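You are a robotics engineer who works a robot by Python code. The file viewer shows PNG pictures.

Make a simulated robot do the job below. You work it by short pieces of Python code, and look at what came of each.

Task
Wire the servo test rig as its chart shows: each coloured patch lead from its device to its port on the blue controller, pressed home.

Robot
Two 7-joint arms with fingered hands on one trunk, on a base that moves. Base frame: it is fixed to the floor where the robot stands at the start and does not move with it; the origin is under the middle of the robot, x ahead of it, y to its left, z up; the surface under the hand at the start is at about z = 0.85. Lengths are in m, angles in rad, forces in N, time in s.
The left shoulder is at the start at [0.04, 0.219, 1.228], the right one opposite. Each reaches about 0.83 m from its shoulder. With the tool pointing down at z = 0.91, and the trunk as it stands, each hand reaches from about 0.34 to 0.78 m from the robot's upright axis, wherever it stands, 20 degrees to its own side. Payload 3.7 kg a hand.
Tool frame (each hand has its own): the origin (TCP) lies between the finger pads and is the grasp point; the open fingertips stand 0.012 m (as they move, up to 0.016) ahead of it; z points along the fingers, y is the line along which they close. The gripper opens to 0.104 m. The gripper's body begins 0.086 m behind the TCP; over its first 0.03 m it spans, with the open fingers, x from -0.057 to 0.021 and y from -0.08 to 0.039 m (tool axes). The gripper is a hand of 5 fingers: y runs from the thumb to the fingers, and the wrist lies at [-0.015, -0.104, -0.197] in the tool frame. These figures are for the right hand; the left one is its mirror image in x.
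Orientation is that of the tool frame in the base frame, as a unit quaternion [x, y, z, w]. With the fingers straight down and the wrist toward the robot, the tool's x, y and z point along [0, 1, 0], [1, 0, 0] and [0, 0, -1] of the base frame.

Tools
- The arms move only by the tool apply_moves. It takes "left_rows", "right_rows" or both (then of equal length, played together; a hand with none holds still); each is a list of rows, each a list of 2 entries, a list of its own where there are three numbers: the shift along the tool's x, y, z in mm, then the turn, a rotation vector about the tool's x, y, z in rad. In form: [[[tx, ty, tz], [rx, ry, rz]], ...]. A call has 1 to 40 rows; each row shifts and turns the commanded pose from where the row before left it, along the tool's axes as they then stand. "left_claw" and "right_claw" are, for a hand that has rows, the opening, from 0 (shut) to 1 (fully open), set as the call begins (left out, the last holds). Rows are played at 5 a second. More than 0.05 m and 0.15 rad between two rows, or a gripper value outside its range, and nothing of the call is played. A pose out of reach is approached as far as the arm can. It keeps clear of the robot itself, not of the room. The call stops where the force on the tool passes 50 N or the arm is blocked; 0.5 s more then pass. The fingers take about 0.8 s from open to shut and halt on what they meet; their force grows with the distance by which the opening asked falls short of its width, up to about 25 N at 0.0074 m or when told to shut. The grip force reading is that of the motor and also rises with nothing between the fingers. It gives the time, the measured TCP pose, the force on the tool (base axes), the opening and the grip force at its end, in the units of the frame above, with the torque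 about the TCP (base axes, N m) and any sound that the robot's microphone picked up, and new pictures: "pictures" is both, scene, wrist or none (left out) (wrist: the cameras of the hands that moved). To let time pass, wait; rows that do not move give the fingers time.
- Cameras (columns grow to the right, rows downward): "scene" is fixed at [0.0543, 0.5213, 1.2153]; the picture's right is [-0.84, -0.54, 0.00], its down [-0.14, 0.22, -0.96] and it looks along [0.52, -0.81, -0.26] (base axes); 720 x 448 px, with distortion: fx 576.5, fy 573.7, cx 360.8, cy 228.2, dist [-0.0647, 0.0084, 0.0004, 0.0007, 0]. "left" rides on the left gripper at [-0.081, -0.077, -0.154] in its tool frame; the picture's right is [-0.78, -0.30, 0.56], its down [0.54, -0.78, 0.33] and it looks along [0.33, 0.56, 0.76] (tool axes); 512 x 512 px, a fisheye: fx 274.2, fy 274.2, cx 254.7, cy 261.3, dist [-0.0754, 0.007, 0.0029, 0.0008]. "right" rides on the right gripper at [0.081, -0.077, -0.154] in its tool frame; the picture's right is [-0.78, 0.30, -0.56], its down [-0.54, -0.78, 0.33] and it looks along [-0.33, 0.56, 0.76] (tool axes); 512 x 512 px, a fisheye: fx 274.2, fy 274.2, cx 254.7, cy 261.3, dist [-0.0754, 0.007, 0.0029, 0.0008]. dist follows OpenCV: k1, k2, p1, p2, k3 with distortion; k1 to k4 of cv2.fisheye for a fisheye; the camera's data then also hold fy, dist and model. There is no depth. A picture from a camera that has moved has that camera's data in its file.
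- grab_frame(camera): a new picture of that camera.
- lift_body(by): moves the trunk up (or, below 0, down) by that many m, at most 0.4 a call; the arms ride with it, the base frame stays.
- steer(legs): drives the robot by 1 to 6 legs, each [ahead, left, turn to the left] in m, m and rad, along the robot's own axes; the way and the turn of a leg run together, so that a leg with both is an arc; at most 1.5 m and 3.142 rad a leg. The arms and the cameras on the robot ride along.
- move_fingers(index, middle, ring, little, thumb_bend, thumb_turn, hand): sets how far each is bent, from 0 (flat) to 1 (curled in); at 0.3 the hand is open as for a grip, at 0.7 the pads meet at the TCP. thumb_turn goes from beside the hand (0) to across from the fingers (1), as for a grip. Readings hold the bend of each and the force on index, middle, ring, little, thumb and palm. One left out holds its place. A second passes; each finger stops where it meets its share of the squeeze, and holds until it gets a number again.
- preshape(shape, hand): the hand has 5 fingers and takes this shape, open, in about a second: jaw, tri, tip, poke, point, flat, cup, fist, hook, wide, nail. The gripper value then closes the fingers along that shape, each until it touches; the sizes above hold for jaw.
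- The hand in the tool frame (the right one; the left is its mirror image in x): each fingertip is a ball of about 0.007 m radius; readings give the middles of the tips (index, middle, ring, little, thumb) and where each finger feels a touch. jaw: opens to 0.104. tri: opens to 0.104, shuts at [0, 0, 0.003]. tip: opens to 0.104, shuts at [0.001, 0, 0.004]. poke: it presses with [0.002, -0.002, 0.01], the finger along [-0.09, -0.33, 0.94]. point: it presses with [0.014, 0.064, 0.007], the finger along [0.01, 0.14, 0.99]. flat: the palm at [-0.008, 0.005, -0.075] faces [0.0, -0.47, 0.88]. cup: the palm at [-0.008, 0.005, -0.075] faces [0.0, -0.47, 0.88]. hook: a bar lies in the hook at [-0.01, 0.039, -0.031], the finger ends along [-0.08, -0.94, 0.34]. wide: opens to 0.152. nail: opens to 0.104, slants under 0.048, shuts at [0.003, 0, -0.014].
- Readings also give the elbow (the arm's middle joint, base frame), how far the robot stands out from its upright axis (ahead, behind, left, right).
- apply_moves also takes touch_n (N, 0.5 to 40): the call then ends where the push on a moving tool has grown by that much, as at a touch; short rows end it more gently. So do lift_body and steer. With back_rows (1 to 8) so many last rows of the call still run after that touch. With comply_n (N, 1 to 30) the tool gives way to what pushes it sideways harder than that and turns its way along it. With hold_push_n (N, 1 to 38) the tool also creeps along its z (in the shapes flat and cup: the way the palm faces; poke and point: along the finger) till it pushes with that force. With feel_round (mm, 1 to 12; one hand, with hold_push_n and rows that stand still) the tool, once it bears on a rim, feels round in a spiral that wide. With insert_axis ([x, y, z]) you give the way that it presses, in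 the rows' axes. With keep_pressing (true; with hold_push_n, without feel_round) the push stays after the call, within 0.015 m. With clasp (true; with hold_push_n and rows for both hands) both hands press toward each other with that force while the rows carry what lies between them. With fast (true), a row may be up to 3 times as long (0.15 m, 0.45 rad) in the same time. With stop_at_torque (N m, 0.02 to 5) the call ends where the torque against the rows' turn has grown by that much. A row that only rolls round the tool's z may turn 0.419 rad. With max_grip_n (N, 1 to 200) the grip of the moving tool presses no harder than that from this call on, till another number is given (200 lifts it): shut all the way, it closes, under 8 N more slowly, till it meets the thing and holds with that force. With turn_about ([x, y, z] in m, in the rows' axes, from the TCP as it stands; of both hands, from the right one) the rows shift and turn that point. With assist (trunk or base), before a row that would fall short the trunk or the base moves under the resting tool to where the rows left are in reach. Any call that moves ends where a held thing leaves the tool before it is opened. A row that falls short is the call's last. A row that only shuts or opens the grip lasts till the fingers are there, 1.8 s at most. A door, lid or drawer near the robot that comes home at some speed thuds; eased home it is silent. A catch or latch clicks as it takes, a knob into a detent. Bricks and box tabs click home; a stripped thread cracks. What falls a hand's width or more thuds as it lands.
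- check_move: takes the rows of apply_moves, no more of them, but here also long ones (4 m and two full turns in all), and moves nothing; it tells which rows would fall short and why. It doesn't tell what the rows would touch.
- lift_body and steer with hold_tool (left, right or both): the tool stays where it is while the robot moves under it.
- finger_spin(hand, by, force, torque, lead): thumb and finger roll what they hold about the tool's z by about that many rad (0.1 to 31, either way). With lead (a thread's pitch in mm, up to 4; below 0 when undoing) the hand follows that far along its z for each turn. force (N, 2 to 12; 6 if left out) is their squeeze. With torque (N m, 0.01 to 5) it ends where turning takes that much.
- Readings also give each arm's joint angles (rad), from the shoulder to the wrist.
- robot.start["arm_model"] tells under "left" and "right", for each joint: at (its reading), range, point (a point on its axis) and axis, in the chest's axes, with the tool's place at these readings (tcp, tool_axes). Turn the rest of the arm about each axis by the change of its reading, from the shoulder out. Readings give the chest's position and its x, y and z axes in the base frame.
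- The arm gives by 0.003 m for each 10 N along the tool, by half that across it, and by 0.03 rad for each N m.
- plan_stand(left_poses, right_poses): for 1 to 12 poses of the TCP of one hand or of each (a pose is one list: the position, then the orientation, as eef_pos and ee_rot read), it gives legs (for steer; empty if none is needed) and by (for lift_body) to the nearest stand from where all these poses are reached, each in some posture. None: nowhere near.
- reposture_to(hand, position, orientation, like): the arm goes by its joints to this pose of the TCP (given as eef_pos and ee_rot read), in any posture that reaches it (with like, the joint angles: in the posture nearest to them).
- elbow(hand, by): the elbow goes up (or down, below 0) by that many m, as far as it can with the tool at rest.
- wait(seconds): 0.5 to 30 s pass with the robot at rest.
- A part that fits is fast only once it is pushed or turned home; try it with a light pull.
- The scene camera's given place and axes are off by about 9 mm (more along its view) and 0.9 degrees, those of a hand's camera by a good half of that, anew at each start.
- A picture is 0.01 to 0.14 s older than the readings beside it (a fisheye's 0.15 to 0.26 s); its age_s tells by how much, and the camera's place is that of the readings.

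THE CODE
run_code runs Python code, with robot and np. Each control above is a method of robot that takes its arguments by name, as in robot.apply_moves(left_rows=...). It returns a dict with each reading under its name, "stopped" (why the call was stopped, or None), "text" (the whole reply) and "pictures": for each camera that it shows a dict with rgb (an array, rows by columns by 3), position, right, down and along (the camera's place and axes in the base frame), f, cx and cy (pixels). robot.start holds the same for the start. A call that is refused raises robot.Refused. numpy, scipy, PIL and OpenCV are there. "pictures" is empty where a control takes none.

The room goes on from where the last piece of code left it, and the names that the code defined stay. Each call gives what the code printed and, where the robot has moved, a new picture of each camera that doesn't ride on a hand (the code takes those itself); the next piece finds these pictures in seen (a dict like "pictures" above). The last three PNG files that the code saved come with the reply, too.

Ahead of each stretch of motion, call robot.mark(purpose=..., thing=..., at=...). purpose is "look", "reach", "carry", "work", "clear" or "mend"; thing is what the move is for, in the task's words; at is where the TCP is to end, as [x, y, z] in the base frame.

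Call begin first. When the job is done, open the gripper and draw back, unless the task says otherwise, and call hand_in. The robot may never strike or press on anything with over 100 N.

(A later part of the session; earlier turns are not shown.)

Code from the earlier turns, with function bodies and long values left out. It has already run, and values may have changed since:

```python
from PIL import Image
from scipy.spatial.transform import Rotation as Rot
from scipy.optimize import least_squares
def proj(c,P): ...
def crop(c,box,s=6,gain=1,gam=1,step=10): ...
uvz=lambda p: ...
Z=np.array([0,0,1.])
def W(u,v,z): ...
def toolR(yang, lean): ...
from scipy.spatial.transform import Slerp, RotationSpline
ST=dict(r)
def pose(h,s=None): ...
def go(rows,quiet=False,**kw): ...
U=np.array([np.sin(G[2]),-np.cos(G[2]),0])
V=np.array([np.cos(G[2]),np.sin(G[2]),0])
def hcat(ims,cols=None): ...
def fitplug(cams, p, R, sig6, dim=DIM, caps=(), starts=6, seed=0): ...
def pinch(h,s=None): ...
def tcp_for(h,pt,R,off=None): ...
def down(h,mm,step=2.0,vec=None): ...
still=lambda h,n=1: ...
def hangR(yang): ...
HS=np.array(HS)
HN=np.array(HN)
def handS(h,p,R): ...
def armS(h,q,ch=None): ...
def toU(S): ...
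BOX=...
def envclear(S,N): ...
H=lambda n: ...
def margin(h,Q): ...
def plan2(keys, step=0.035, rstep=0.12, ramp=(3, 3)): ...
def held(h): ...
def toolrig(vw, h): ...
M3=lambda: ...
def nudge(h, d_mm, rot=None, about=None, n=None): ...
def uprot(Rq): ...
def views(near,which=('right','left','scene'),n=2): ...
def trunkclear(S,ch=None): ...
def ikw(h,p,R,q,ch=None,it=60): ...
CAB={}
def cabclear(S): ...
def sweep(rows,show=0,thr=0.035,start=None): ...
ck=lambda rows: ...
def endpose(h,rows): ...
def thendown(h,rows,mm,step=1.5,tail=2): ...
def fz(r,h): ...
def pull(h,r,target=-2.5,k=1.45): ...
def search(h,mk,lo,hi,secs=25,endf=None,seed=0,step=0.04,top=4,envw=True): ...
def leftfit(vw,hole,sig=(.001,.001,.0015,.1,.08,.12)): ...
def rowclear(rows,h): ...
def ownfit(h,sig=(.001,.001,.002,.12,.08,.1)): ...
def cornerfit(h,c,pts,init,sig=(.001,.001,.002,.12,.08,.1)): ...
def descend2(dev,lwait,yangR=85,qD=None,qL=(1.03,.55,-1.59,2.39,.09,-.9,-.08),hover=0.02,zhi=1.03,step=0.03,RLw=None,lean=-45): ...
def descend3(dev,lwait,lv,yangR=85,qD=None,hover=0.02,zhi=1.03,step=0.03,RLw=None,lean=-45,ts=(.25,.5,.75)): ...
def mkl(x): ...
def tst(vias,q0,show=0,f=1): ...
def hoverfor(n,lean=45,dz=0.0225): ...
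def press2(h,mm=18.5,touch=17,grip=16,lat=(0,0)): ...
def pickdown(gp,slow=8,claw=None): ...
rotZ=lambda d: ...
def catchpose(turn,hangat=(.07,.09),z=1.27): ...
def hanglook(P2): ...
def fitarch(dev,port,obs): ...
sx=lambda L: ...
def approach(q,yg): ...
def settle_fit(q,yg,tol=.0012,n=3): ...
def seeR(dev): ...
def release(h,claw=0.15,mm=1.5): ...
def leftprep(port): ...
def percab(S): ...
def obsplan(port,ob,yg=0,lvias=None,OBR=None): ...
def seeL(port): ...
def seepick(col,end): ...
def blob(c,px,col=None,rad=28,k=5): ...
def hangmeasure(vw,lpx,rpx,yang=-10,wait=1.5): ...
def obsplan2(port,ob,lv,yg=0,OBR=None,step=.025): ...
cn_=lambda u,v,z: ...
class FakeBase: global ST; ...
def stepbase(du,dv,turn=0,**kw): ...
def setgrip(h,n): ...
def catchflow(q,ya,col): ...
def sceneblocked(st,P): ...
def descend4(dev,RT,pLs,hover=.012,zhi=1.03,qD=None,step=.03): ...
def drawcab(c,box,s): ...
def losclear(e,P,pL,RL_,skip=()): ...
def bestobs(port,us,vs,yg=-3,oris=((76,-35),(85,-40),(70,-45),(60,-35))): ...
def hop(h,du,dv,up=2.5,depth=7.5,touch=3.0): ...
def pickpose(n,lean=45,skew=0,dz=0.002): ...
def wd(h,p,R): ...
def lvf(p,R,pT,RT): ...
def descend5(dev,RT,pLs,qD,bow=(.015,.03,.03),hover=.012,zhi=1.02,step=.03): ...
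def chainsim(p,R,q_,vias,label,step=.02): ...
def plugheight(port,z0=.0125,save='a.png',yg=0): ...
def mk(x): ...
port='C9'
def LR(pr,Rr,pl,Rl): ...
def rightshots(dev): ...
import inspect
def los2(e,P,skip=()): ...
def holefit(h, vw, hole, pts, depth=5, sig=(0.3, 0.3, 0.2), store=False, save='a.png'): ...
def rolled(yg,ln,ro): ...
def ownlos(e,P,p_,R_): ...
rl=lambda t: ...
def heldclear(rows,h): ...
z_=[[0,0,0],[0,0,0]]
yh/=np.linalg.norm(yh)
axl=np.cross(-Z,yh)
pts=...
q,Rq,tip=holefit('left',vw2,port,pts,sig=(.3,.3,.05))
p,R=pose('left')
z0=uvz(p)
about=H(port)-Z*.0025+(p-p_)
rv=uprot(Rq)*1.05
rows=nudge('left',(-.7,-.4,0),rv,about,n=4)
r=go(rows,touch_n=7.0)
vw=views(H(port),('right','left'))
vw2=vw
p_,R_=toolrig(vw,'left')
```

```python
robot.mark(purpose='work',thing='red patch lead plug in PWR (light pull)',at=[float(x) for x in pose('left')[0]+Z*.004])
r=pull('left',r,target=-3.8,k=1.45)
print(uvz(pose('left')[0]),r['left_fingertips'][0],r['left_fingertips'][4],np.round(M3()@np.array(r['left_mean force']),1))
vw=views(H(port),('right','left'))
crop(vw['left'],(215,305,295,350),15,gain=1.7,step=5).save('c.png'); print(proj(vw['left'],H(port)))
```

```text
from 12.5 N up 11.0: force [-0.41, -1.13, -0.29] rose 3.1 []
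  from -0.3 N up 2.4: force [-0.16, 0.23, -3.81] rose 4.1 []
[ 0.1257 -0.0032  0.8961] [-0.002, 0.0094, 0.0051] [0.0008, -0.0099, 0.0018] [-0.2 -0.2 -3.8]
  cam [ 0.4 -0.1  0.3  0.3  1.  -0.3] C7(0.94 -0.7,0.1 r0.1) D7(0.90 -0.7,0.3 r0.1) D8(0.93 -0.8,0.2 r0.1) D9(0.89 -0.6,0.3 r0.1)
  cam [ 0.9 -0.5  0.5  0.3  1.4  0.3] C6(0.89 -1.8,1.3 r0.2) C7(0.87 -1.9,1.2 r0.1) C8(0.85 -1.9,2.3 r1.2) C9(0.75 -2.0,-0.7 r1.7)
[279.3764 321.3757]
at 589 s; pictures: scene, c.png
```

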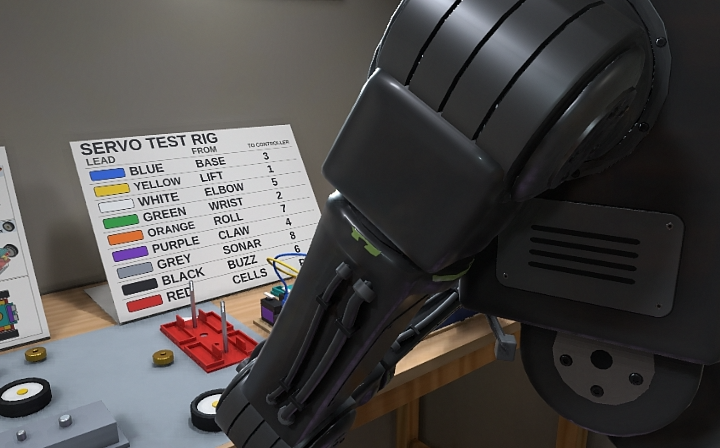

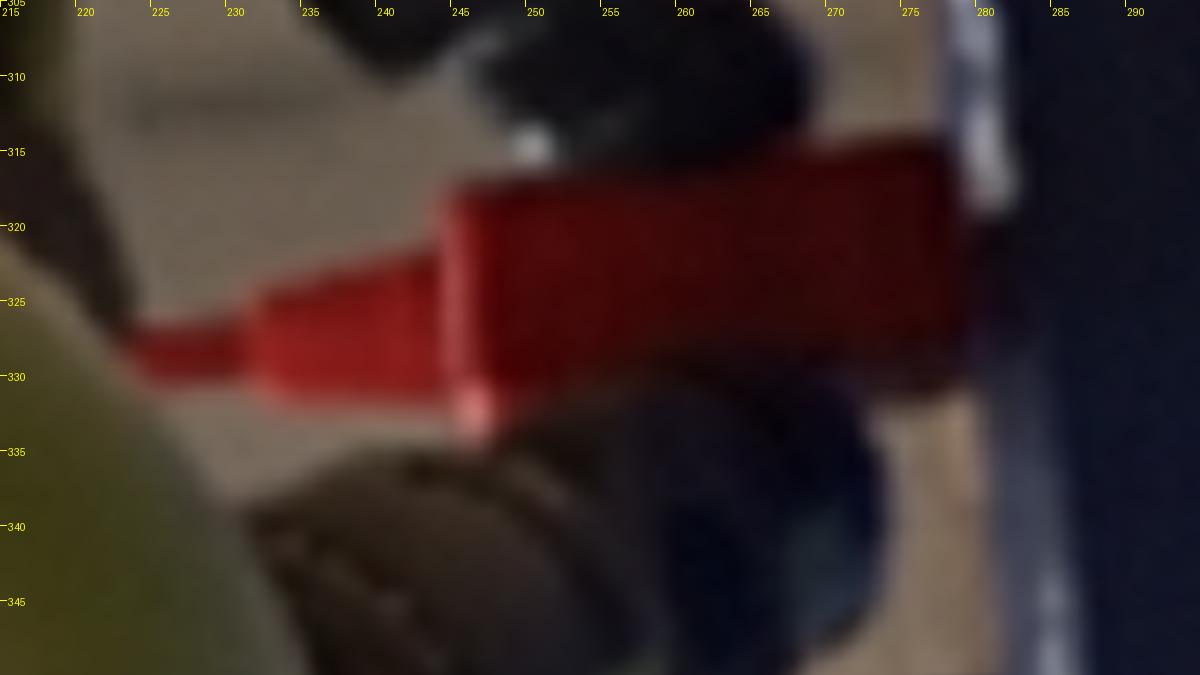

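```python
print({k:(np.round(uvz(C[0]),3),np.round(uvz(C[-1]),3),len(C)) for k,C in CAB.items()})
COL=dict(D1='blue',D2='yellow',D3='white',D4='green',D5='orange',D6='purple',D7='grey',D8='black',D9='red')
def plugS(skip=()):
    return np.vstack([np.c_[[H(k)+Z*z for z in(.005,.011,.018,.026,.031)],[.0062,.0062,.0062,.004,.003]] for k in COL if k not in skip])
def openhand(h,p_,R_,op):
    # spheres of the hand; HS is for the shut pinch, tips move out by op each
    a=HS.copy(); m=(HN=='index')|(HN=='thumb'); w=np.clip(1+a[:,2]/.07,0,1); a[m,1]+=np.where(HN[m]=='index',1,-1)*op*w[m]
    a[:,:3]=p_+a[:,:3]@R_.T; return a
print([(str(n),np.round(s*1000).astype(int).tolist()) for n,s in zip(HN,HS) if n in('index','thumb')])
for d in('D6','D4','D3'):
  for yg in(166,180):
    for ln in(-30,-40,-50):
        R_=toolR(yg,ln); p_=tcp_for('right',H(d)+Z*.016,R_,[.0008,-.0005,.0036]); qq,ok=ikw('right',p_,R_,np.array(ST['right_joint angles']))
        S=np.vstack([handS('right',p_,R_),armS('right',qq)]); N=np.r_[HN,['arm']*(len(S)-len(HN))]
        own=CAB.pop(COL[d]); cl=cabclear(S); CAB[COL[d]]=own
        PS=plugS((d,)); Dm=np.linalg.norm(S[:,None,:3]-PS[None,:,:3],axis=2)-S[:,None,3]-PS[None,:,3]
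        print(d,yg,ln,ok,np.round(qq,2),'mg %.2f'%margin('right',qq[None]).min(),sorted(envclear(S,N))[:3],cl[:2],str(N[cl[2]]),'plug %.3f'%Dm.min(),str(N[np.unravel_index(Dm.argmin(),Dm.shape)[0]]))
```

```text
{'blue': (array([-0.128,  0.108,  0.886]), array([-0.064, -0.   ,  0.886]), 46), 'yellow': (array([-0.096,  0.108,  0.886]), array([-0.128, -0.   ,  0.886]), 46), 'white': (array([-0.064,  0.108,  0.886]), array([0.   , 0.   , 0.886]), 46), 'green': (array([-0.032,  0.108,  0.89 ]), array([-0.096, -0.   ,  0.89 ]), 36), 'orange': (array([-0.   ,  0.108,  0.886]), array([ 0.064, -0.   ,  0.886]), 46), 'purple': (array([0.032, 0.108, 0.89 ]), array([-0.032, -0.   ,  0.89 ]), 36), 'grey': (array([0.064, 0.108, 0.886]), array([ 0.096, -0.   ,  0.886]), 46), 'black': (array([0.096, 0.108, 0.886]), array([0.032, 0.   , 0.886]), 46)}
[('index', [0, 10, 4, 6]), ('index', [0, 12, -1, 7]), ('index', [1, 15, -6, 7]), ('index', [2, 17, -10, 8]), ('index', [2, 20, -15, 8]), ('index', [3, 23, -21, 8]), ('index', [4, 26, -28, 8]), ('index', [4, 29, -34, 9]), ('index', [5, 32, -40, 9]), ('index', [6, 31, -50, 10]), ('index', [8, 30, -60, 11]), ('index', [9, 29, -70, 12]), ('index', [10, 28, -80, 13]), ('thumb', [0, -10, 3, 7]), ('thumb', [0, -12, -2, 7]), ('thumb', [0, -14, -6, 8]), ('thumb', [0, -16, -11, 8]), ('thumb', [0, -18, -16, 8]), ('thumb', [0, -20, -23, 9]), ('thumb', [0, -22, -30, 10]), ('thumb', [0, -25, -36, 10]), ('thumb', [0, -27, -43, 11]), ('thumb', [0, -26, -52, 13]), ('thumb', [0, -24, -62, 14]), ('thumb', [0, -23, -71, 16]), ('thumb', [0, -22, -80, 18])]
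D6 166 -30 True [ 1.    1.05 -1.25  1.5   2.12 -1.17 -0.69] mg 0.74 [(0.009, 'dev', 'index'), (0.012, 'servo', 'index'), (0.015, 'sonar', 'ring')] (-0.005, 'black') thumb plug 0.002 thumb
D6 166 -40 True [ 0.99  0.97 -1.24  1.32  2.24 -1.31 -0.71] mg 0.63 [(0.007, 'horn', 'little'), (0.008, 'dev', 'index'), (0.008, 'sonar', 'ring')] (0.001, 'black') thumb plug 0.003 thumb
D6 166 -50 True [ 0.98  0.88 -1.23  1.13  2.33 -1.46 -0.72] mg 0.53 [(-0.001, 'horn', 'ring'), (0.004, 'sonar', 'ring'), (0.008, 'dev', 'index')] (0.005, 'grey') thumb plug 0.003 thumb
D6 180 -30 True [ 1.04  0.93 -1.24  1.36  2.1  -1.39 -0.85] mg 0.62 [(0.009, 'dev', 'index'), (0.013, 'sonar', 'thumb'), (0.014, 'servo', 'thumb')] (0.001, 'black') thumb plug 0.003 index
D6 180 -40 True [ 1.04  0.83 -1.23  1.16  2.17 -1.54 -0.85] mg 0.46 [(0.006, 'horn', 'little'), (0.008, 'dev', 'index'), (0.009, 'sonar', 'thumb')] (0.006, 'orange') index plug 0.005 index
D6 180 -50 True [ 1.05  0.72 -1.25  0.94  2.24 -1.7  -0.85] mg 0.30 [(-0.003, 'horn', 'little'), (0.004, 'sonar', 'thumb'), (0.008, 'dev', 'index')] (0.008, 'orange') index plug 0.005 index
D4 166 -30 True [ 1.05  0.91 -1.28  1.51  2.05 -1.1  -0.55] mg 0.81 [(0.009, 'dev', 'index'), (0.012, 'servo', 'index'), (0.016, 'horn', 'ring')] (0.003, 'orange') thumb plug 0.002 thumb
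D4 166 -40 True [ 1.03  0.84 -1.27  1.33  2.19 -1.23 -0.6 ] mg 0.67 [(0.006, 'horn', 'little'), (0.008, 'dev', 'index'), (0.012, 'servo', 'index')] (0.004, 'orange') thumb plug 0.003 thumb
D4 166 -50 True [ 1.01  0.76 -1.25  1.15  2.3  -1.37 -0.63] mg 0.56 [(-0.004, 'horn', 'little'), (0.008, 'dev', 'index'), (0.01, 'servo', 'ring')] (0.005, 'orange') thumb plug 0.003 thumb
D4 180 -30 True [ 1.08  0.79 -1.27  1.35  2.07 -1.32 -0.75] mg 0.69 [(0.009, 'dev', 'index'), (0.014, 'servo', 'thumb'), (0.016, 'horn', 'ring')] (0.004, 'white') index plug 0.003 index
D4 180 -40 True [ 1.07  0.7  -1.26  1.15  2.15 -1.47 -0.76] mg 0.53 [(0.006, 'horn', 'little'), (0.008, 'dev', 'index'), (0.013, 'servo', 'thumb')] (0.006, 'white') index plug 0.005 index
D4 180 -50 True [ 1.07  0.6  -1.27  0.92  2.23 -1.63 -0.78] mg 0.38 [(-0.003, 'horn', 'little'), (0.008, 'dev', 'index'), (0.01, 'servo', 'ring')] (0.008, 'white') index plug 0.005 index
D3 166 -30 True [ 1.07  0.84 -1.3   1.49  2.02 -1.07 -0.49] mg 0.85 [(0.009, 'dev', 'index'), (0.012, 'servo', 'index'), (0.016, 'horn', 'ring')] (0.0, 'green') thumb plug 0.002 thumb
D3 166 -40 True [ 1.05  0.78 -1.28  1.32  2.16 -1.2  -0.56] mg 0.70 [(0.006, 'horn', 'little'), (0.008, 'dev', 'index'), (0.012, 'servo', 'index')] (0.004, 'green') thumb plug 0.003 thumb
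D3 166 -50 True [ 1.02  0.7  -1.26  1.13  2.28 -1.34 -0.59] mg 0.58 [(-0.004, 'horn', 'little'), (0.008, 'dev', 'index'), (0.01, 'servo', 'ring')] (0.006, 'green') thumb plug 0.003 thumb
D3 180 -30 True [ 1.1   0.72 -1.29  1.33  2.05 -1.29 -0.71] mg 0.72 [(0.009, 'dev', 'index'), (0.014, 'servo', 'thumb'), (0.016, 'horn', 'ring')] (0.004, 'yellow') index plug 0.003 index
D3 180 -40 True [ 1.09  0.63 -1.27  1.12  2.15 -1.44 -0.73] mg 0.57 [(0.006, 'horn', 'little'), (0.008, 'dev', 'index'), (0.013, 'servo', 'thumb')] (0.006, 'yellow') index plug 0.005 index
D3 180 -50 True [ 1.09  0.53 -1.28  0.89  2.23 -1.6  -0.75] mg 0.41 [(-0.003, 'horn', 'little'), (0.008, 'dev', 'index'), (0.01, 'servo', 'ring')] (0.008, 'yellow') index plug 0.005 index
at 589 s; pictures: none, as the robot has not moved
```

```python
eS=np.array([0.0543,0.5213,1.2153]); print('scene cam',uvz(eS))
allp=np.array([H(a+str(i))+Z*.012 for a in'CD' for i in range(1,10)])
def blocked(S):
    out=[]
    for P_ in allp:
        d=P_-eS; t=np.clip((S[:,:3]-eS)@d/(d@d),0,1); out.append((np.linalg.norm(eS+t[:,None]*d-S[:,:3],axis=1)-S[:,3]).min())
    return np.array(out)
qL0=np.array([0.92,0.07,-1.63,2.,0.19,-0.73,-0.37]); out=[]
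R3=toolR(175,-38); S3=[]
for d in('D6','D3'):
    p3=tcp_for('right',H(d)+Z*.04+V*.02,R3,[.0008,-.0005,.0036]); q3,ok=ikw('right',p3,R3,np.array(ST['right_joint angles'])); S3.append(np.vstack([handS('right',p3,R3),armS('right',q3)]))
S3=np.vstack(S3)
for u in(-.1,0,.08):
  for v in(-.03,.02):
    for z in(1.04,1.1):
      for yg,ln in((-17,-50),(-17,-30),(10,-40),(30,-30)):
        p_=W(u,v,z); R_=toolR(yg,ln); qq,ok=ikw('left',p_,R_,qL0)
        if not ok: continue
        a=armS('left',qq); S=np.vstack([handS('left',p_,R_),a]); b=blocked(S)
        lr=(np.linalg.norm(S[:,None,:3]-S3[None,:,:3],axis=2)-S[:,None,3]-S3[None,:,3]).min()
        out.append((int((b<0).sum()),round(float(b.min()),3),(u,v,z,yg,ln),np.round(qq,2),'mg %.2f'%margin('left',qq[None]).min(),'trunk %.3f'%trunkclear(np.vstack([S[:len(HS)],a[6:]])),'LR %.3f'%lr,cabclear(S)[0]))
for o in sorted(out,key=lambda o:-o[1])[:20]: print(*o)
```

```text
scene cam [-0.522  -0.5476  1.2153]
0 0.028 (-0.1, 0.02, 1.1, -17, -30) [ 1.63  0.46 -1.41  2.03  1.68 -0.91 -0.74] mg 0.48 trunk 0.156 LR 0.147 0.091
0 0.028 (0, 0.02, 1.1, -17, -30) [ 1.56  0.13 -1.34  1.89  1.45 -1.   -0.53] mg 0.53 trunk 0.128 LR 0.101 0.098
0 0.028 (0.08, -0.03, 1.1, -17, -30) [ 1.44 -0.15 -1.26  1.88  1.2  -1.19 -0.32] mg 0.25 trunk 0.058 LR 0.008 0.144
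0 0.028 (0.08, -0.03, 1.1, 30, -30) [ 1.83 -0.37 -1.46  1.84  1.   -1.46  0.78] mg 0.03 trunk 0.010 LR -0.036 0.146
0 0.028 (0.08, 0.02, 1.1, -17, -30) [ 1.52 -0.13 -1.31  1.7   1.33 -1.06 -0.47] mg 0.27 trunk 0.106 LR 0.028 0.129
0 0.028 (0.08, 0.02, 1.1, 30, -30) [ 1.58 -0.37 -1.36  1.71  0.82 -1.55  0.5 ] mg 0.03 trunk 0.059 LR -0.017 0.131
0 0.027 (0, -0.03, 1.1, -17, -30) [ 1.49  0.12 -1.28  2.07  1.33 -1.11 -0.35] mg 0.45 trunk 0.080 LR 0.083 0.119
0 0.025 (-0.1, -0.03, 1.1, -17, -30) [ 1.57  0.49 -1.32  2.22  1.57 -0.97 -0.56] mg 0.30 trunk 0.108 LR 0.176 0.104
0 0.025 (-0.1, 0.02, 1.04, -17, -30) [ 1.56  0.47 -1.54  2.05  1.56 -0.79 -0.74] mg 0.46 trunk 0.156 LR 0.135 0.032
0 0.025 (0, 0.02, 1.04, -17, -30) [ 1.48  0.15 -1.46  1.91  1.33 -0.9  -0.52] mg 0.55 trunk 0.129 LR 0.099 0.049
0 0.025 (0.08, 0.02, 1.04, -17, -30) [ 1.42 -0.11 -1.42  1.73  1.22 -0.97 -0.46] mg 0.29 trunk 0.106 LR 0.033 0.08
0 0.025 (0.08, 0.02, 1.04, 30, -30) [ 1.32 -0.37 -1.42  1.73  0.59 -1.58  0.43] mg 0.03 trunk 0.060 LR -0.007 0.08
0 0.023 (0, 0.02, 1.1, -17, -50) [ 1.44  0.2  -1.37  2.13  0.94 -0.93 -0.4 ] mg 0.38 trunk 0.108 LR 0.100 0.099
0 0.023 (0.08, 0.02, 1.1, -17, -50) [ 1.38 -0.08 -1.35  1.95  0.83 -1.03 -0.37] mg 0.32 trunk 0.086 LR 0.028 0.129
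0 0.022 (-0.1, 0.02, 1.1, -17, -50) [ 1.54  0.57 -1.44  2.26  1.17 -0.72 -0.58] mg 0.25 trunk 0.136 LR 0.149 0.092
0 0.022 (0.08, -0.03, 1.04, -17, -30) [ 1.33 -0.12 -1.39  1.9   1.08 -1.1  -0.31] mg 0.28 trunk 0.058 LR 0.018 0.088
0 0.022 (0.08, -0.03, 1.1, 10, -40) [ 1.24 -0.37 -1.28  1.98  0.56 -1.67  0.08] mg 0.03 trunk -0.009 LR -0.015 0.13
0 0.021 (-0.1, -0.03, 1.04, -17, -30) [ 1.5   0.51 -1.48  2.24  1.4  -0.86 -0.55] mg 0.27 trunk 0.108 LR 0.177 0.055
0 0.021 (0, -0.03, 1.04, -17, -30) [ 1.39  0.15 -1.4   2.09  1.18 -1.02 -0.35] mg 0.42 trunk 0.081 LR 0.091 0.074
0 0.02 (0.08, -0.03, 1.1, -17, -50) [ 1.3  -0.12 -1.33  2.1   0.73 -1.2  -0.28] mg 0.28 trunk 0.038 LR 0.009 0.145
at 589 s; pictures: none, as the robot has not moved
```

```python
p,R=pose('right'); pl,Rl=pose('left')
PO=np.array([.0008,-.0007,.0036]); R3=toolR(174,-38)
def graspD(d,R_=None,z=.0175): R_=R3 if R_ is None else R_; return tcp_for('right',H(d)+Z*z,R_,PO)
hv=graspD('D6')-R3[:,2]*.03
sr=Slerp([0,1],Rot.from_matrix([R,R3])); rr=lambda t:sr(t).as_matrix()
vr=[(p-U*.004,rr(.02)),(W(.135,.163,.952),rr(.3)),(W(.09,.16,.95),rr(.7)),(W(.048,.146,.942),rr(.95)),(hv,R3)]
pF=W(-.02,-.01,1.07); RF=toolR(-17,-30); sl=Slerp([0,1],Rot.from_matrix([Rl,RF])); rl=lambda t:sl(t).as_matrix()
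vl=[(pl-Rl[:,2]*.028+Z*.002,Rl),(W(.114,-.032,.95),rl(.2)),(W(.095,-.033,1.0),rl(.5)),(W(.04,-.022,1.05),rl(.85)),(pF,RF)]
rows=plan2(dict(right=vr,left=vl),step=.028,rstep=.1); st=sweep(rows,show=3); print(ck(rows)); print(rowclear(rows,'left')); print(rowclear(rows,'right')); print(uvz(hv))
```

```text
0 True sep 0.181 [ 0.93  1.27 -1.16  1.22  2.48 -1.28 -0.66] [ 0.59 -0.03 -1.55  1.76 -0.12 -0.62 -0.28]
   3 True sep 0.196 [ 1.    1.18 -1.16  1.18  2.4  -1.37 -0.68] [ 0.69 -0.04 -1.56  1.94  0.05 -0.84 -0.31]
   6 True sep 0.199 [ 1.1   1.   -1.19  1.11  2.28 -1.51 -0.75] [ 0.91 -0.09 -1.44  2.02  0.46 -1.08 -0.34]
   9 True sep 0.200 [ 1.13  0.89 -1.22  1.14  2.22 -1.54 -0.78] [ 1.13 -0.03 -1.23  2.04  0.95 -1.25 -0.43]
   12 True sep 0.208 [ 1.09  0.88 -1.24  1.2   2.2  -1.49 -0.78] [ 1.19  0.09 -1.12  2.05  1.19 -1.31 -0.53]
   13 True sep 0.209 [ 1.09  0.88 -1.24  1.21  2.2  -1.48 -0.78] [ 1.19  0.11 -1.11  2.05  1.21 -1.31 -0.55]
  rows 14 near: [(0.005, 'l:lead', 'grey', 'thumb', 0), (0.008, 'l:ctrl', 'thumb', 0), (0.009, 'r:lead', 'black', 'thumb', 12), (0.016, 'r:sonar', 'thumb', 13), (0.022, 'r:horn', 'index', 13), (0.025, 'l:trunk', 2), (0.027, 'r:servo', 'index', 13), (0.034, 'r:dev', 'index', 13)]
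  end right [ 1.09  0.88 -1.24  1.21  2.2  -1.48 -0.78] elbow [ 0.29 -0.    1.12] min margin 0.38
  end left [ 1.19  0.11 -1.11  2.05  1.21 -1.31 -0.55] elbow [-0.4  -0.09  1.1 ] min margin 0.31
  sep [0.18 0.2  0.2  0.2  0.21]
every row is in reach
[(0.005, 'gr', 'thu'), (0.011, 'gr', 'thu'), (0.018, 'gr', 'thu'), (0.025, 'gr', 'thu'), (0.033, 'gr', 'thu'), (0.043, 'gr', 'thu'), (0.056, 'gr', 'thu'), (0.069, 'or', 'thu'), (0.078, 'or', 'thu'), (0.088, 'or', 'thu'), (0.09, 'pu', 'thu'), (0.084, 'pu', 'thu'), (0.081, 'pu', 'thu'), (0.08, 'pu', 'thu')]
[(0.083, 'bl', 'ind'), (0.082, 'bl', 'ind'), (0.077, 'bl', 'ind'), (0.069, 'bl', 'ind'), (0.061, 'bl', 'ind'), (0.052, 'bl', 'ind'), (0.042, 'bl', 'ind'), (0.034, 'bl', 'ind'), (0.026, 'bl', 'thu'), (0.018, 'bl', 'thu'), (0.012, 'bl', 'thu'), (0.01, 'bl', 'thu'), (0.009, 'bl', 'thu'), (0.009, 'bl', 'thu')]
[0.0335 0.1296 0.9232]
at 589 s; pictures: scene
```

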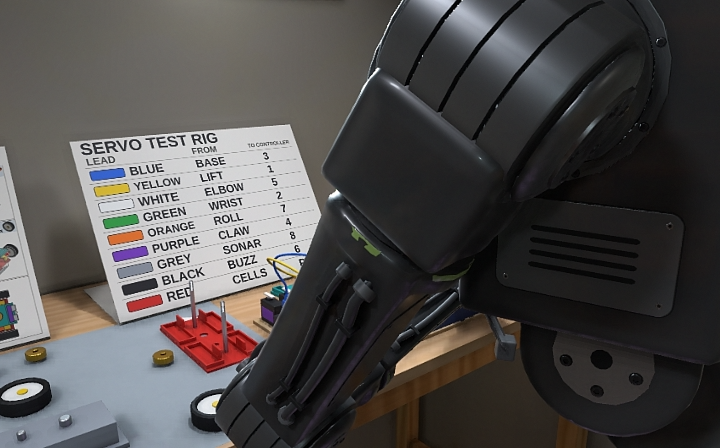

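```python
vl=[(pl-Rl[:,2]*.028+Z*.002,Rl),(W(.116,-.031,.94),rl(.15)),(W(.108,-.033,.967),rl(.3)),(W(.09,-.033,.99),rl(.45)),(W(.065,-.03,1.005),rl(.55))]
rows=plan2(dict(right=vr,left=vl),step=.025,rstep=.1); st=sweep(rows,show=3,thr=.06); print(ck(rows)); print(rowclear(rows,'left'))
```

```text
0 True sep 0.181 [ 0.93  1.27 -1.16  1.22  2.48 -1.28 -0.66] [ 0.59 -0.03 -1.55  1.76 -0.12 -0.62 -0.28]
   3 True sep 0.196 [ 0.99  1.19 -1.16  1.18  2.41 -1.36 -0.68] [ 0.66 -0.03 -1.56  1.91  0.   -0.8  -0.3 ]
   6 True sep 0.195 [ 1.1   1.   -1.19  1.11  2.28 -1.51 -0.75] [ 0.78 -0.07 -1.52  1.98  0.22 -0.95 -0.32]
   9 True sep 0.187 [ 1.12  0.88 -1.23  1.17  2.21 -1.52 -0.77] [ 0.93 -0.04 -1.42  2.06  0.5  -1.08 -0.35]
   11 True sep 0.182 [ 1.09  0.88 -1.24  1.21  2.2  -1.48 -0.78] [ 0.97 -0.01 -1.39  2.09  0.59 -1.1  -0.36]
  rows 12 near: [(0.005, 'l:lead', 'grey', 'thumb', 0), (0.008, 'l:ctrl', 'thumb', 0), (0.009, 'r:lead', 'black', 'thumb', 10), (0.016, 'r:sonar', 'thumb', 11), (0.022, 'r:horn', 'index', 11), (0.025, 'l:trunk', 3), (0.027, 'r:servo', 'index', 11), (0.034, 'r:dev', 'index', 11), (0.038, 'l:table', 'thumb', 0), (0.056, 'r:bat', 'index', 2)]
  end right [ 1.09  0.88 -1.24  1.21  2.2  -1.48 -0.78] elbow [ 0.29 -0.    1.12] min margin 0.38
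  end left [ 0.97 -0.01 -1.39  2.09  0.59 -1.1  -0.36] elbow [-0.35 -0.11  1.04] min margin 0.33
  sep [0.18 0.2  0.19 0.19]
every row is in reach
[(0.005, 'gr', 'thu'), (0.01, 'gr', 'thu'), (0.017, 'gr', 'thu'), (0.022, 'gr', 'thu'), (0.027, 'gr', 'thu'), (0.031, 'gr', 'thu'), (0.036, 'gr', 'thu'), (0.042, 'gr', 'thu'), (0.049, 'gr', 'thu'), (0.052, 'or', 'thu'), (0.053, 'or', 'thu'), (0.054, 'or', 'thu')]
at 589 s; pictures: scene
```

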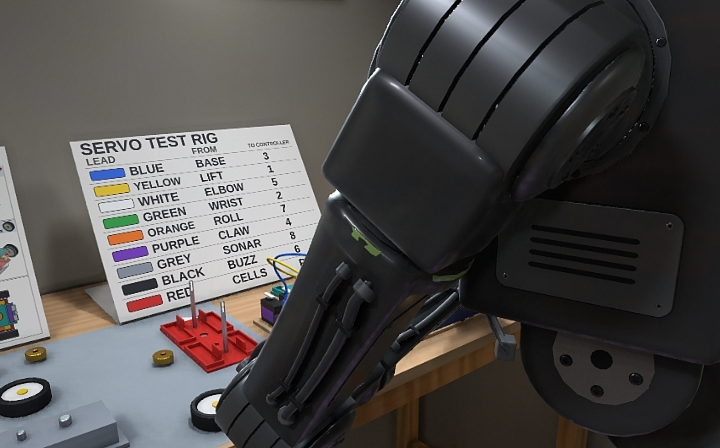

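```python
d0=Rl.T@(-Z*2.4)
rows2={'left_rows':[[list(map(float,d0)),[0,0,0]],z_]+rows['left_rows'],'right_rows':[z_,z_]+rows['right_rows']}
robot.mark(purpose='reach',thing='purple patch lead plug at CLAW (light pull)',at=[float(x) for x in graspD('D6')])
r=go(rows2,left_claw=0.12,right_claw=0.15)
vw=views(H('D6'))
Image.fromarray(np.hstack([vw['left']['rgb'],vw['right']['rgb']]).astype(np.uint8)).resize((1792,896),Image.BICUBIC).save('c.png')
c=vw['right']; px=proj(c,H('D6')+Z*.012); print(px)
crop(c,(int(px[0])-70,int(px[1])-90,int(px[0])+70,int(px[1])+70),6,gain=1.7,step=10).save('b.png')
```

```text
t 592.6 stopped: None
  > left joints allow a turn about the tool's z of: [1.571, -0.873]
  > right joints allow a turn about the tool's z of: [3.316, -0.698]
  left uvz [ 0.065  -0.0322  1.0046] F [0.6 0.1 0.3] T [ 0.03  0.02 -0.01] open 0.0128 grip 0.1 ff [0.0, 0.0, 0.0, 0.1, 0.0, 0.1] 
     q [1.096, 0.01, -1.477, 2.1, 0.593, -1.035, -0.223] elbow [-0.362 -0.102  1.07 ] tips [-0.0018, 0.0129, 0.0037] [-0.0006, -0.0152, 0.003]
  right uvz [0.0337 0.1304 0.924 ] F [-0.4 -0.2 -0.2] T [-0.02  0.01  0.02] open 0.0158 grip 0.1 ff [0.0, 0.0, 0.0, 0.0, 0.0, 0.1] 
     q [1.077, 0.881, -1.21, 1.21, 2.185, -1.492, -0.77] elbow [ 0.29  -0.002  1.117] tips [0.0009, 0.0143, 0.0042] [-0.0001, -0.0158, 0.0037]
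  cam [ 0.1 -0.   1.5 -0.   1.6  0.6] C4(0.85 -1.3,-0.4 r0.6) C6(0.78 -2.1,1.3 r1.3) D3(0.84 -0.3,-0.3 r0.4) D4(0.73 -3.7,9.8 r10.2) D5(0.78 -0.2,-0.1 r0.6) D6(0.78 -0.7,0.2 r0.2) D7(0.80 -0.8,0.8 r0.1) D8(0.87 -0.8,0.8 r0.1) D9(0.82 -0.7,1.3 r0.2)
  cam [0.7 0.4 0.2 1.2 1.1 0.3] C4(0.94 -0.3,-0.1 r0.3) C5(0.95 -0.6,-0.2 r0.2) C6(0.97 -0.8,0.1 r0.1) C7(0.93 -0.9,-0.1 r0.1) C8(0.98 -1.1,-0.2 r0.3) D3(0.95 -0.6,0.2 r0.1) D4(0.91 -0.5,0.3 r0.1) D5(0.78 -2.8,20.1 r20.0) D6(0.99 -0.7,0.1 r0.0) D7(0.79 -0.6,0.3 r0.2) D8(0.91 -0.5,0.4 r0.4) D9(0.96 -0.8,-0.2 r0.3)
[228.6577 324.7599]
at 593 s; pictures: scene, c.png, b.png
```

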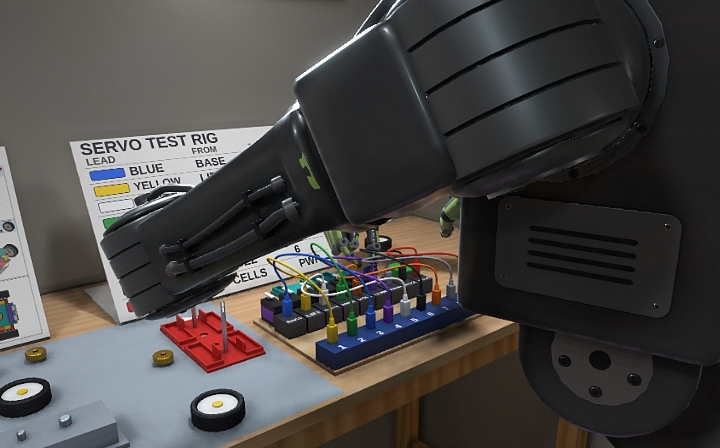

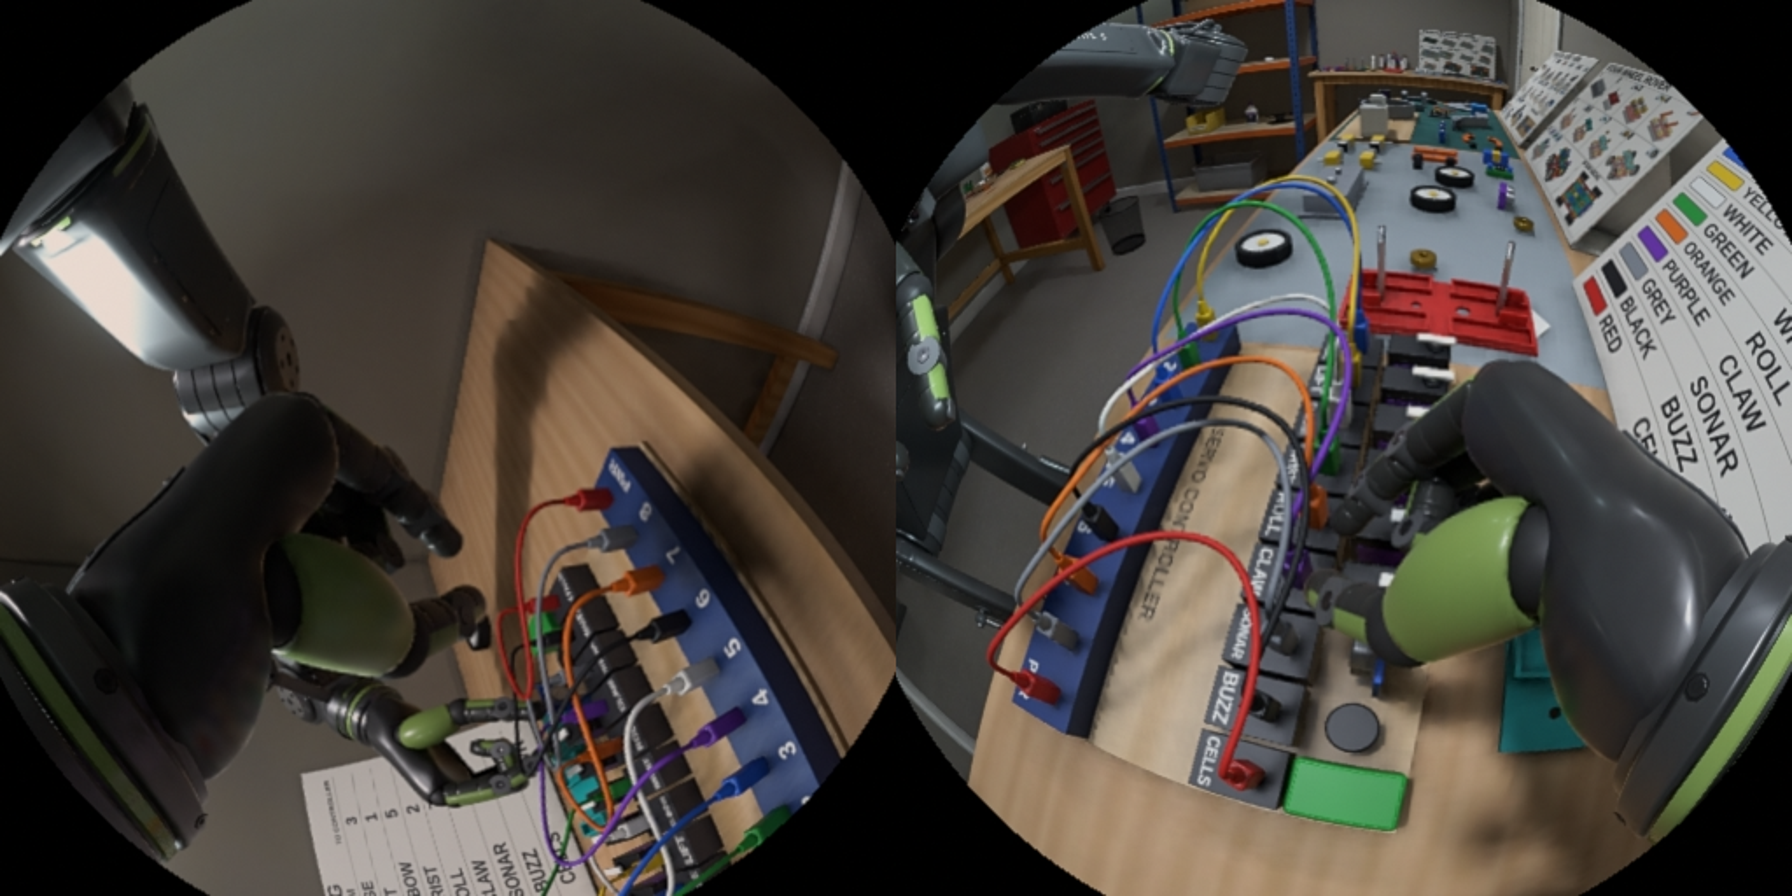

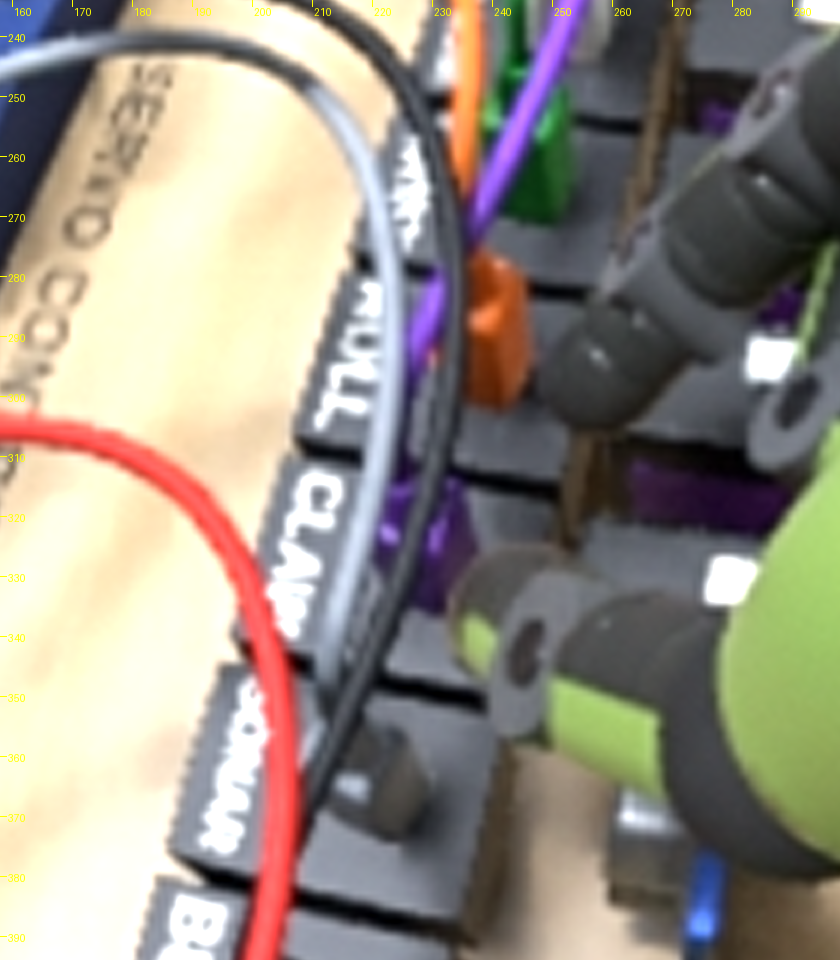

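```python
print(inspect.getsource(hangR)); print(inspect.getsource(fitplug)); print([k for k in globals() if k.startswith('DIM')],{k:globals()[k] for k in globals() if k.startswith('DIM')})
c=vw['right']
ims=[]
for d in('D6','D4','D3'):
    px=proj(c,H(d)+Z*.014); ims.append(crop(c,(int(px[0])-18,int(px[1])-22,int(px[0])+18,int(px[1])+22),16,gain=1.9 if d!='D3' else 1.3,step=5))
hcat(ims).save('b.png')
c=vw['left']; ims=[]
for d in('D6','D4','D3'):
    px=proj(c,H(d)+Z*.014); ims.append(crop(c,(int(px[0])-20,int(px[1])-14,int(px[0])+20,int(px[1])+14),15,gain=2.2,step=5))
hcat(ims).save('c.png')
```

```text
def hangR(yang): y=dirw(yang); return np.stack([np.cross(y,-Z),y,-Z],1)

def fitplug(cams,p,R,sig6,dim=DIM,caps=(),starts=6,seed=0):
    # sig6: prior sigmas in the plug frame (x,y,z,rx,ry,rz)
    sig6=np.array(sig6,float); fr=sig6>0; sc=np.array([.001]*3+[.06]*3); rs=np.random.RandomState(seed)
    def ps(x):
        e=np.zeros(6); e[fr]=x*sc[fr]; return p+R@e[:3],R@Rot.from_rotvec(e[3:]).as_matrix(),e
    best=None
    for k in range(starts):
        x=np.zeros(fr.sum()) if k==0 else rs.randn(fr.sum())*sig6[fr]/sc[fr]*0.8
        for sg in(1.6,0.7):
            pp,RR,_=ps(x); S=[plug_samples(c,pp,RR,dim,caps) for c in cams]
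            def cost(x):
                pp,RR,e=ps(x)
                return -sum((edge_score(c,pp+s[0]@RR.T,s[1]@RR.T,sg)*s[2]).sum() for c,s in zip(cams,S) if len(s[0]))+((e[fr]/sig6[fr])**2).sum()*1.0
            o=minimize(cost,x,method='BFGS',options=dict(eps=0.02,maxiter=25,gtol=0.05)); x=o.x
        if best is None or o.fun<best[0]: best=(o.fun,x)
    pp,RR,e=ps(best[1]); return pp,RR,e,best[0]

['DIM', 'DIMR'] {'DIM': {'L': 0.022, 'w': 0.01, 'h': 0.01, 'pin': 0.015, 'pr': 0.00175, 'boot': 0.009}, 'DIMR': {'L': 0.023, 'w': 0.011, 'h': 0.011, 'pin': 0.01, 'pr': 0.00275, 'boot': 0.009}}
at 593 s; pictures: b.png, c.png
```

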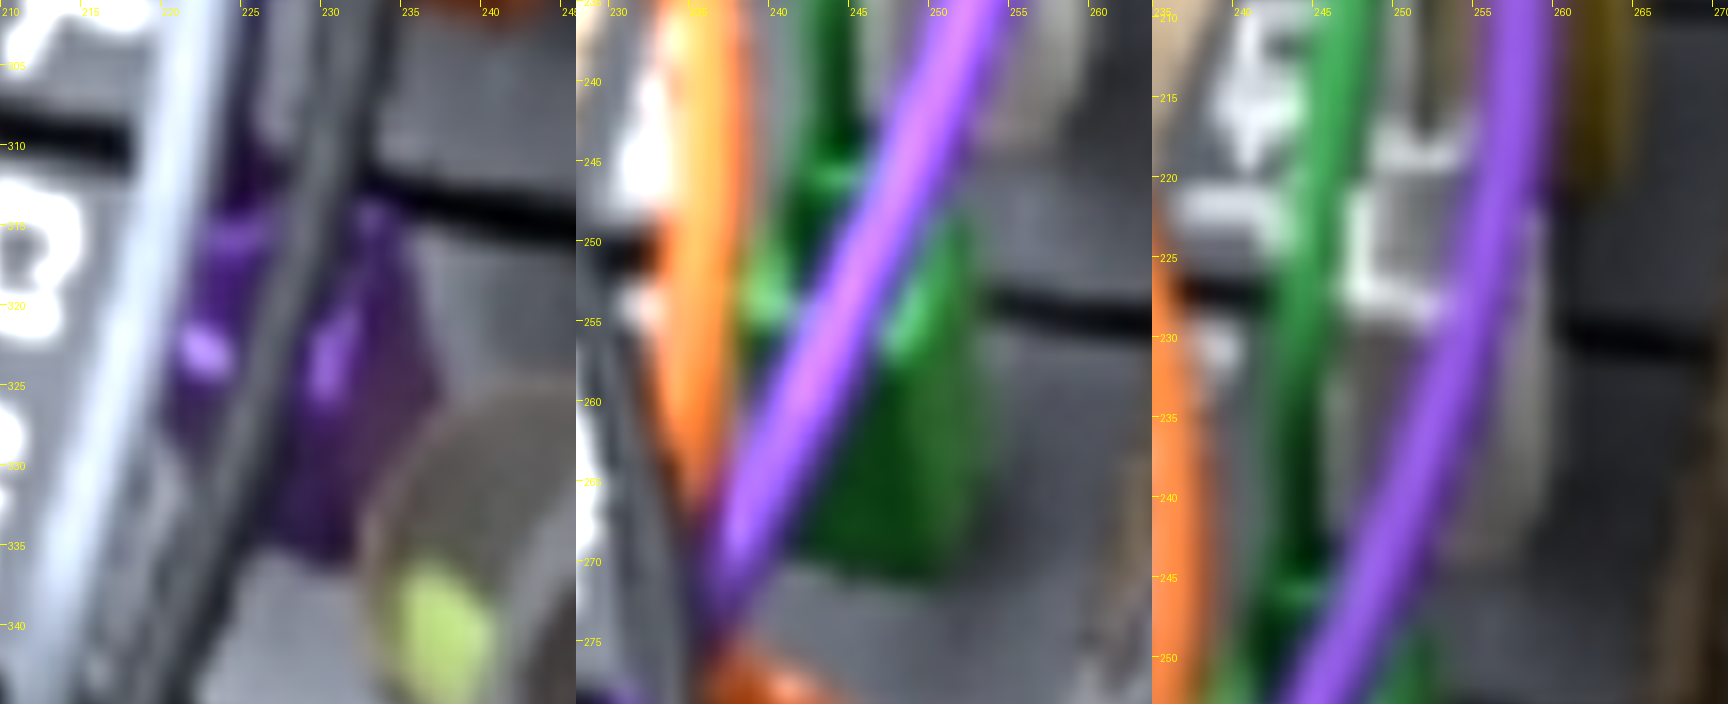

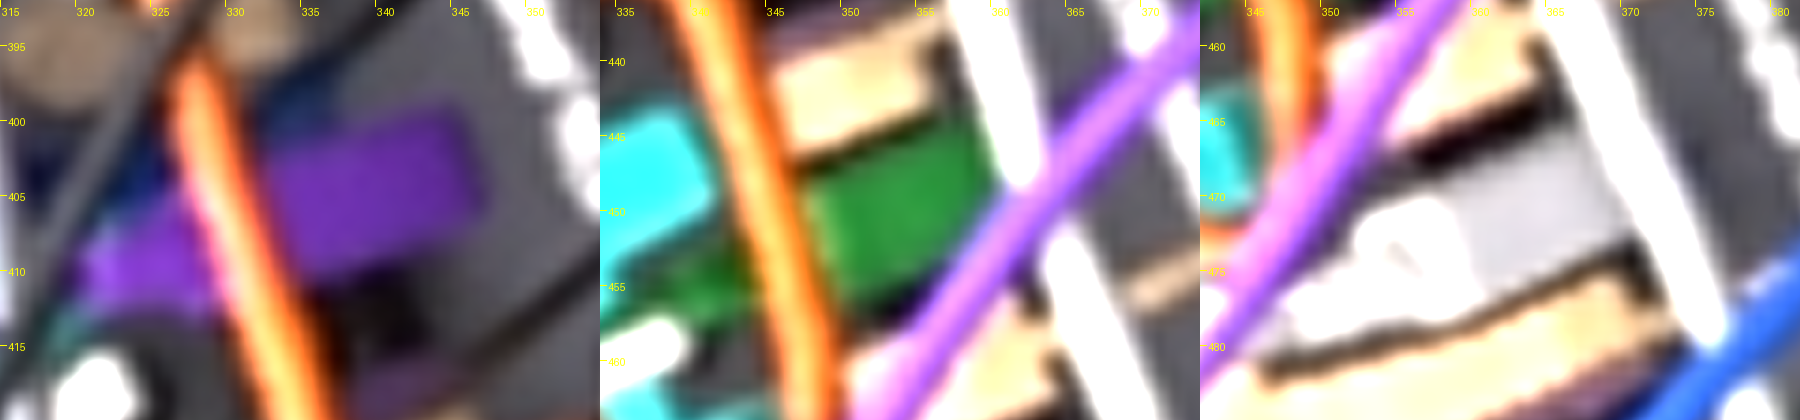

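```python
c=vw['right']
def onz(c,px,z):
    so=least_squares(lambda x:proj(c,W(x[0],x[1],z))-px,[0,.108],x_scale=.001); return so.x
for d,cs in dict(D6=[(221,323),(230.5,326),(234,313.5)],D4=[(238.5,255),(248.5,257.3),(251.5,249)],D3=[(247,228.7),(257,230),(259,222)],D7=[(207.5,362),(217.5,367)]).items():
    a=[onz(c,np.array(x,float),.9015) for x in cs]; print(d,np.round((np.array(a)-uvz(H(d))[:2])*1000,1).tolist(),[round(float(np.degrees(np.arctan2(*(b-a_)[::-1]))),1) for a_,b in zip(a,a[1:])])
p_,R_=toolrig(vw,'right'); p,R=pose('right'); print('cam-arm',np.round(M3()@(p_-p)*1000,1))
print('axis line hits',np.round(M3()@(p_+R_@(PO+[0,0,.03])-H('D6'))*1000,1),np.round(M3()@R_,2))
for k in('black','grey','purple','orange'): print(k,np.round(toU(np.c_[CAB[k],np.zeros(len(CAB[k]))])[2:20:2],3).tolist())
```

```text
D6 [[3.6, -3.8], [4.6, 3.7], [-6.0, 3.9]] [82.8, 179.0]
D4 [[3.7, -5.3], [4.7, 3.7], [-4.6, 4.3]] [83.8, 175.9]
D3 [[4.4, -4.7], [4.5, 4.7], [-6.0, 4.6]] [89.2, -179.4]
D7 [[3.4, -5.8], [5.4, 2.1]] [75.8]
cam-arm [-0.9  0.1 -1.2]
axis line hits [ 0.6  0.8 17.5] [[-0.08 -0.99 -0.07]
 [-0.78  0.11 -0.61]
 [ 0.61  0.   -0.79]]
black [[0.096, 0.108, 0.906], [0.091, 0.11, 0.915], [0.081, 0.114, 0.922], [0.07, 0.116, 0.929], [0.059, 0.117, 0.935], [0.047, 0.117, 0.939], [0.033, 0.116, 0.942], [0.02, 0.114, 0.945], [0.01, 0.11, 0.95]]
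grey [[0.064, 0.108, 0.906], [0.064, 0.109, 0.918], [0.059, 0.11, 0.927], [0.049, 0.11, 0.931], [0.037, 0.108, 0.933], [0.024, 0.105, 0.934], [0.012, 0.099, 0.935], [0.003, 0.09, 0.938], [-0.004, 0.08, 0.94]]
purple [[0.032, 0.108, 0.904], [0.032, 0.108, 0.911], [0.024, 0.106, 0.93], [0.019, 0.105, 0.94], [-0.001, 0.102, 0.957], [-0.011, 0.1, 0.965], [-0.027, 0.09, 0.985], [-0.036, 0.085, 0.995], [-0.042, 0.062, 0.998]]
orange [[-0.0, 0.108, 0.906], [0.0, 0.108, 0.918], [-0.004, 0.106, 0.928], [-0.013, 0.103, 0.933], [-0.024, 0.098, 0.935], [-0.036, 0.092, 0.936], [-0.045, 0.084, 0.938], [-0.05, 0.074, 0.94], [-0.05, 0.063, 0.943]]
at 593 s; pictures: none, as the robot has not moved
```

```python
p,R=pose('right'); pl,Rl=pose('left')
g=p+R[:,2]*.03+M3().T@np.array([-.4,-.6,0])/1000
rows=plan2(dict(right=[(p+(g-p)*.5,R),(g,R)],left=[(W(.025,-.022,1.045),Slerp([0,1],Rot.from_matrix([Rl,RF]))(.55).as_matrix()),(pF,RF)]),step=.025,rstep=.1,ramp=(2,3))
own=CAB.pop('purple'); st=sweep(rows); CAB['purple']=own; print(ck(rows))
r=go(rows,left_claw=0.7)
vw=views(H('D6'),('right',)); p_,R_=toolrig(vw,'right'); print('tips',[np.round(M3()@(p_+R_@np.array(ST['right_fingertips'][i])-H('D6'))*1000,1) for i in(0,4)])
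crop(vw['right'],(205,265,305,365),9,gain=1.8,step=10).save('b.png')
```

```text
rows 7 near: [(0.003, 'r:lead', 'black', 'thumb', 4), (0.011, 'r:dev', 'index', 6), (0.011, 'r:horn', 'little', 6), (0.013, 'r:sonar', 'thumb', 4), (0.015, 'r:servo', 'index', 4)]
  end right [ 1.01  0.91 -1.22  1.27  2.18 -1.43 -0.79] elbow [ 0.3  -0.01  1.11] min margin 0.52
  end left [ 1.36  0.17 -1.26  2.05  1.29 -1.12 -0.48] elbow [-0.42 -0.09  1.15] min margin 0.41
  sep [0.18 0.2  0.21]
every row is in reach
t 594.3 stopped: None
  > right_touch: [-, -, -, -, [-0.0013, -0.0268, -0.0027]]
  > left joints allow a turn about the tool's z of: [2.618, -1.745]
  > right joints allow a turn about the tool's z of: [3.491, -0.873]
  right uvz [0.0325 0.1123 0.9008] F [-0.5  0.   0. ] T [-0.01 -0.06  0.01] open 0.0158 grip 0.1 ff [0.1, 0.1, 0.1, 0.0, 0.4, 0.0] 
     q [1.037, 0.916, -1.251, 1.285, 2.199, -1.412, -0.784] elbow [ 0.302 -0.012  1.114] tips [0.0009, 0.0143, 0.0042] [-0.0001, -0.0158, 0.0037]
  left uvz [-0.0189 -0.0078  1.0722] F [0.5 0.4 0.2] T [-0.02  0.01  0.01] open 0.0719 grip 0.2 ff [0.1, 0.0, 0.1, 0.0, 0.1, 0.0] 
     q [1.361, 0.169, -1.248, 2.049, 1.293, -1.136, -0.476] elbow [-0.42  -0.088  1.154] tips [0.0, 0.0431, 0.0039] [0.0006, -0.0443, 0.0028]
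  cam [-0.1 -0.3  2.   0.2  0.5  1.3] C6(0.76 -1.4,1.4 r0.7) D2(0.82 -0.3,-0.1 r0.2) D4(0.81 0.2,-0.3 r0.7) D6(0.74 -0.3,0.8 r0.3) D7(0.88 -0.3,1.8 r0.3) D8(0.88 -0.2,1.7 r0.1) D9(0.84 -0.2,2.2 r0.2)
tips [array([-14.9,   1.2,  17.4]), array([15.1, -1. , 17.2])]
at 594 s; pictures: scene, b.png
```

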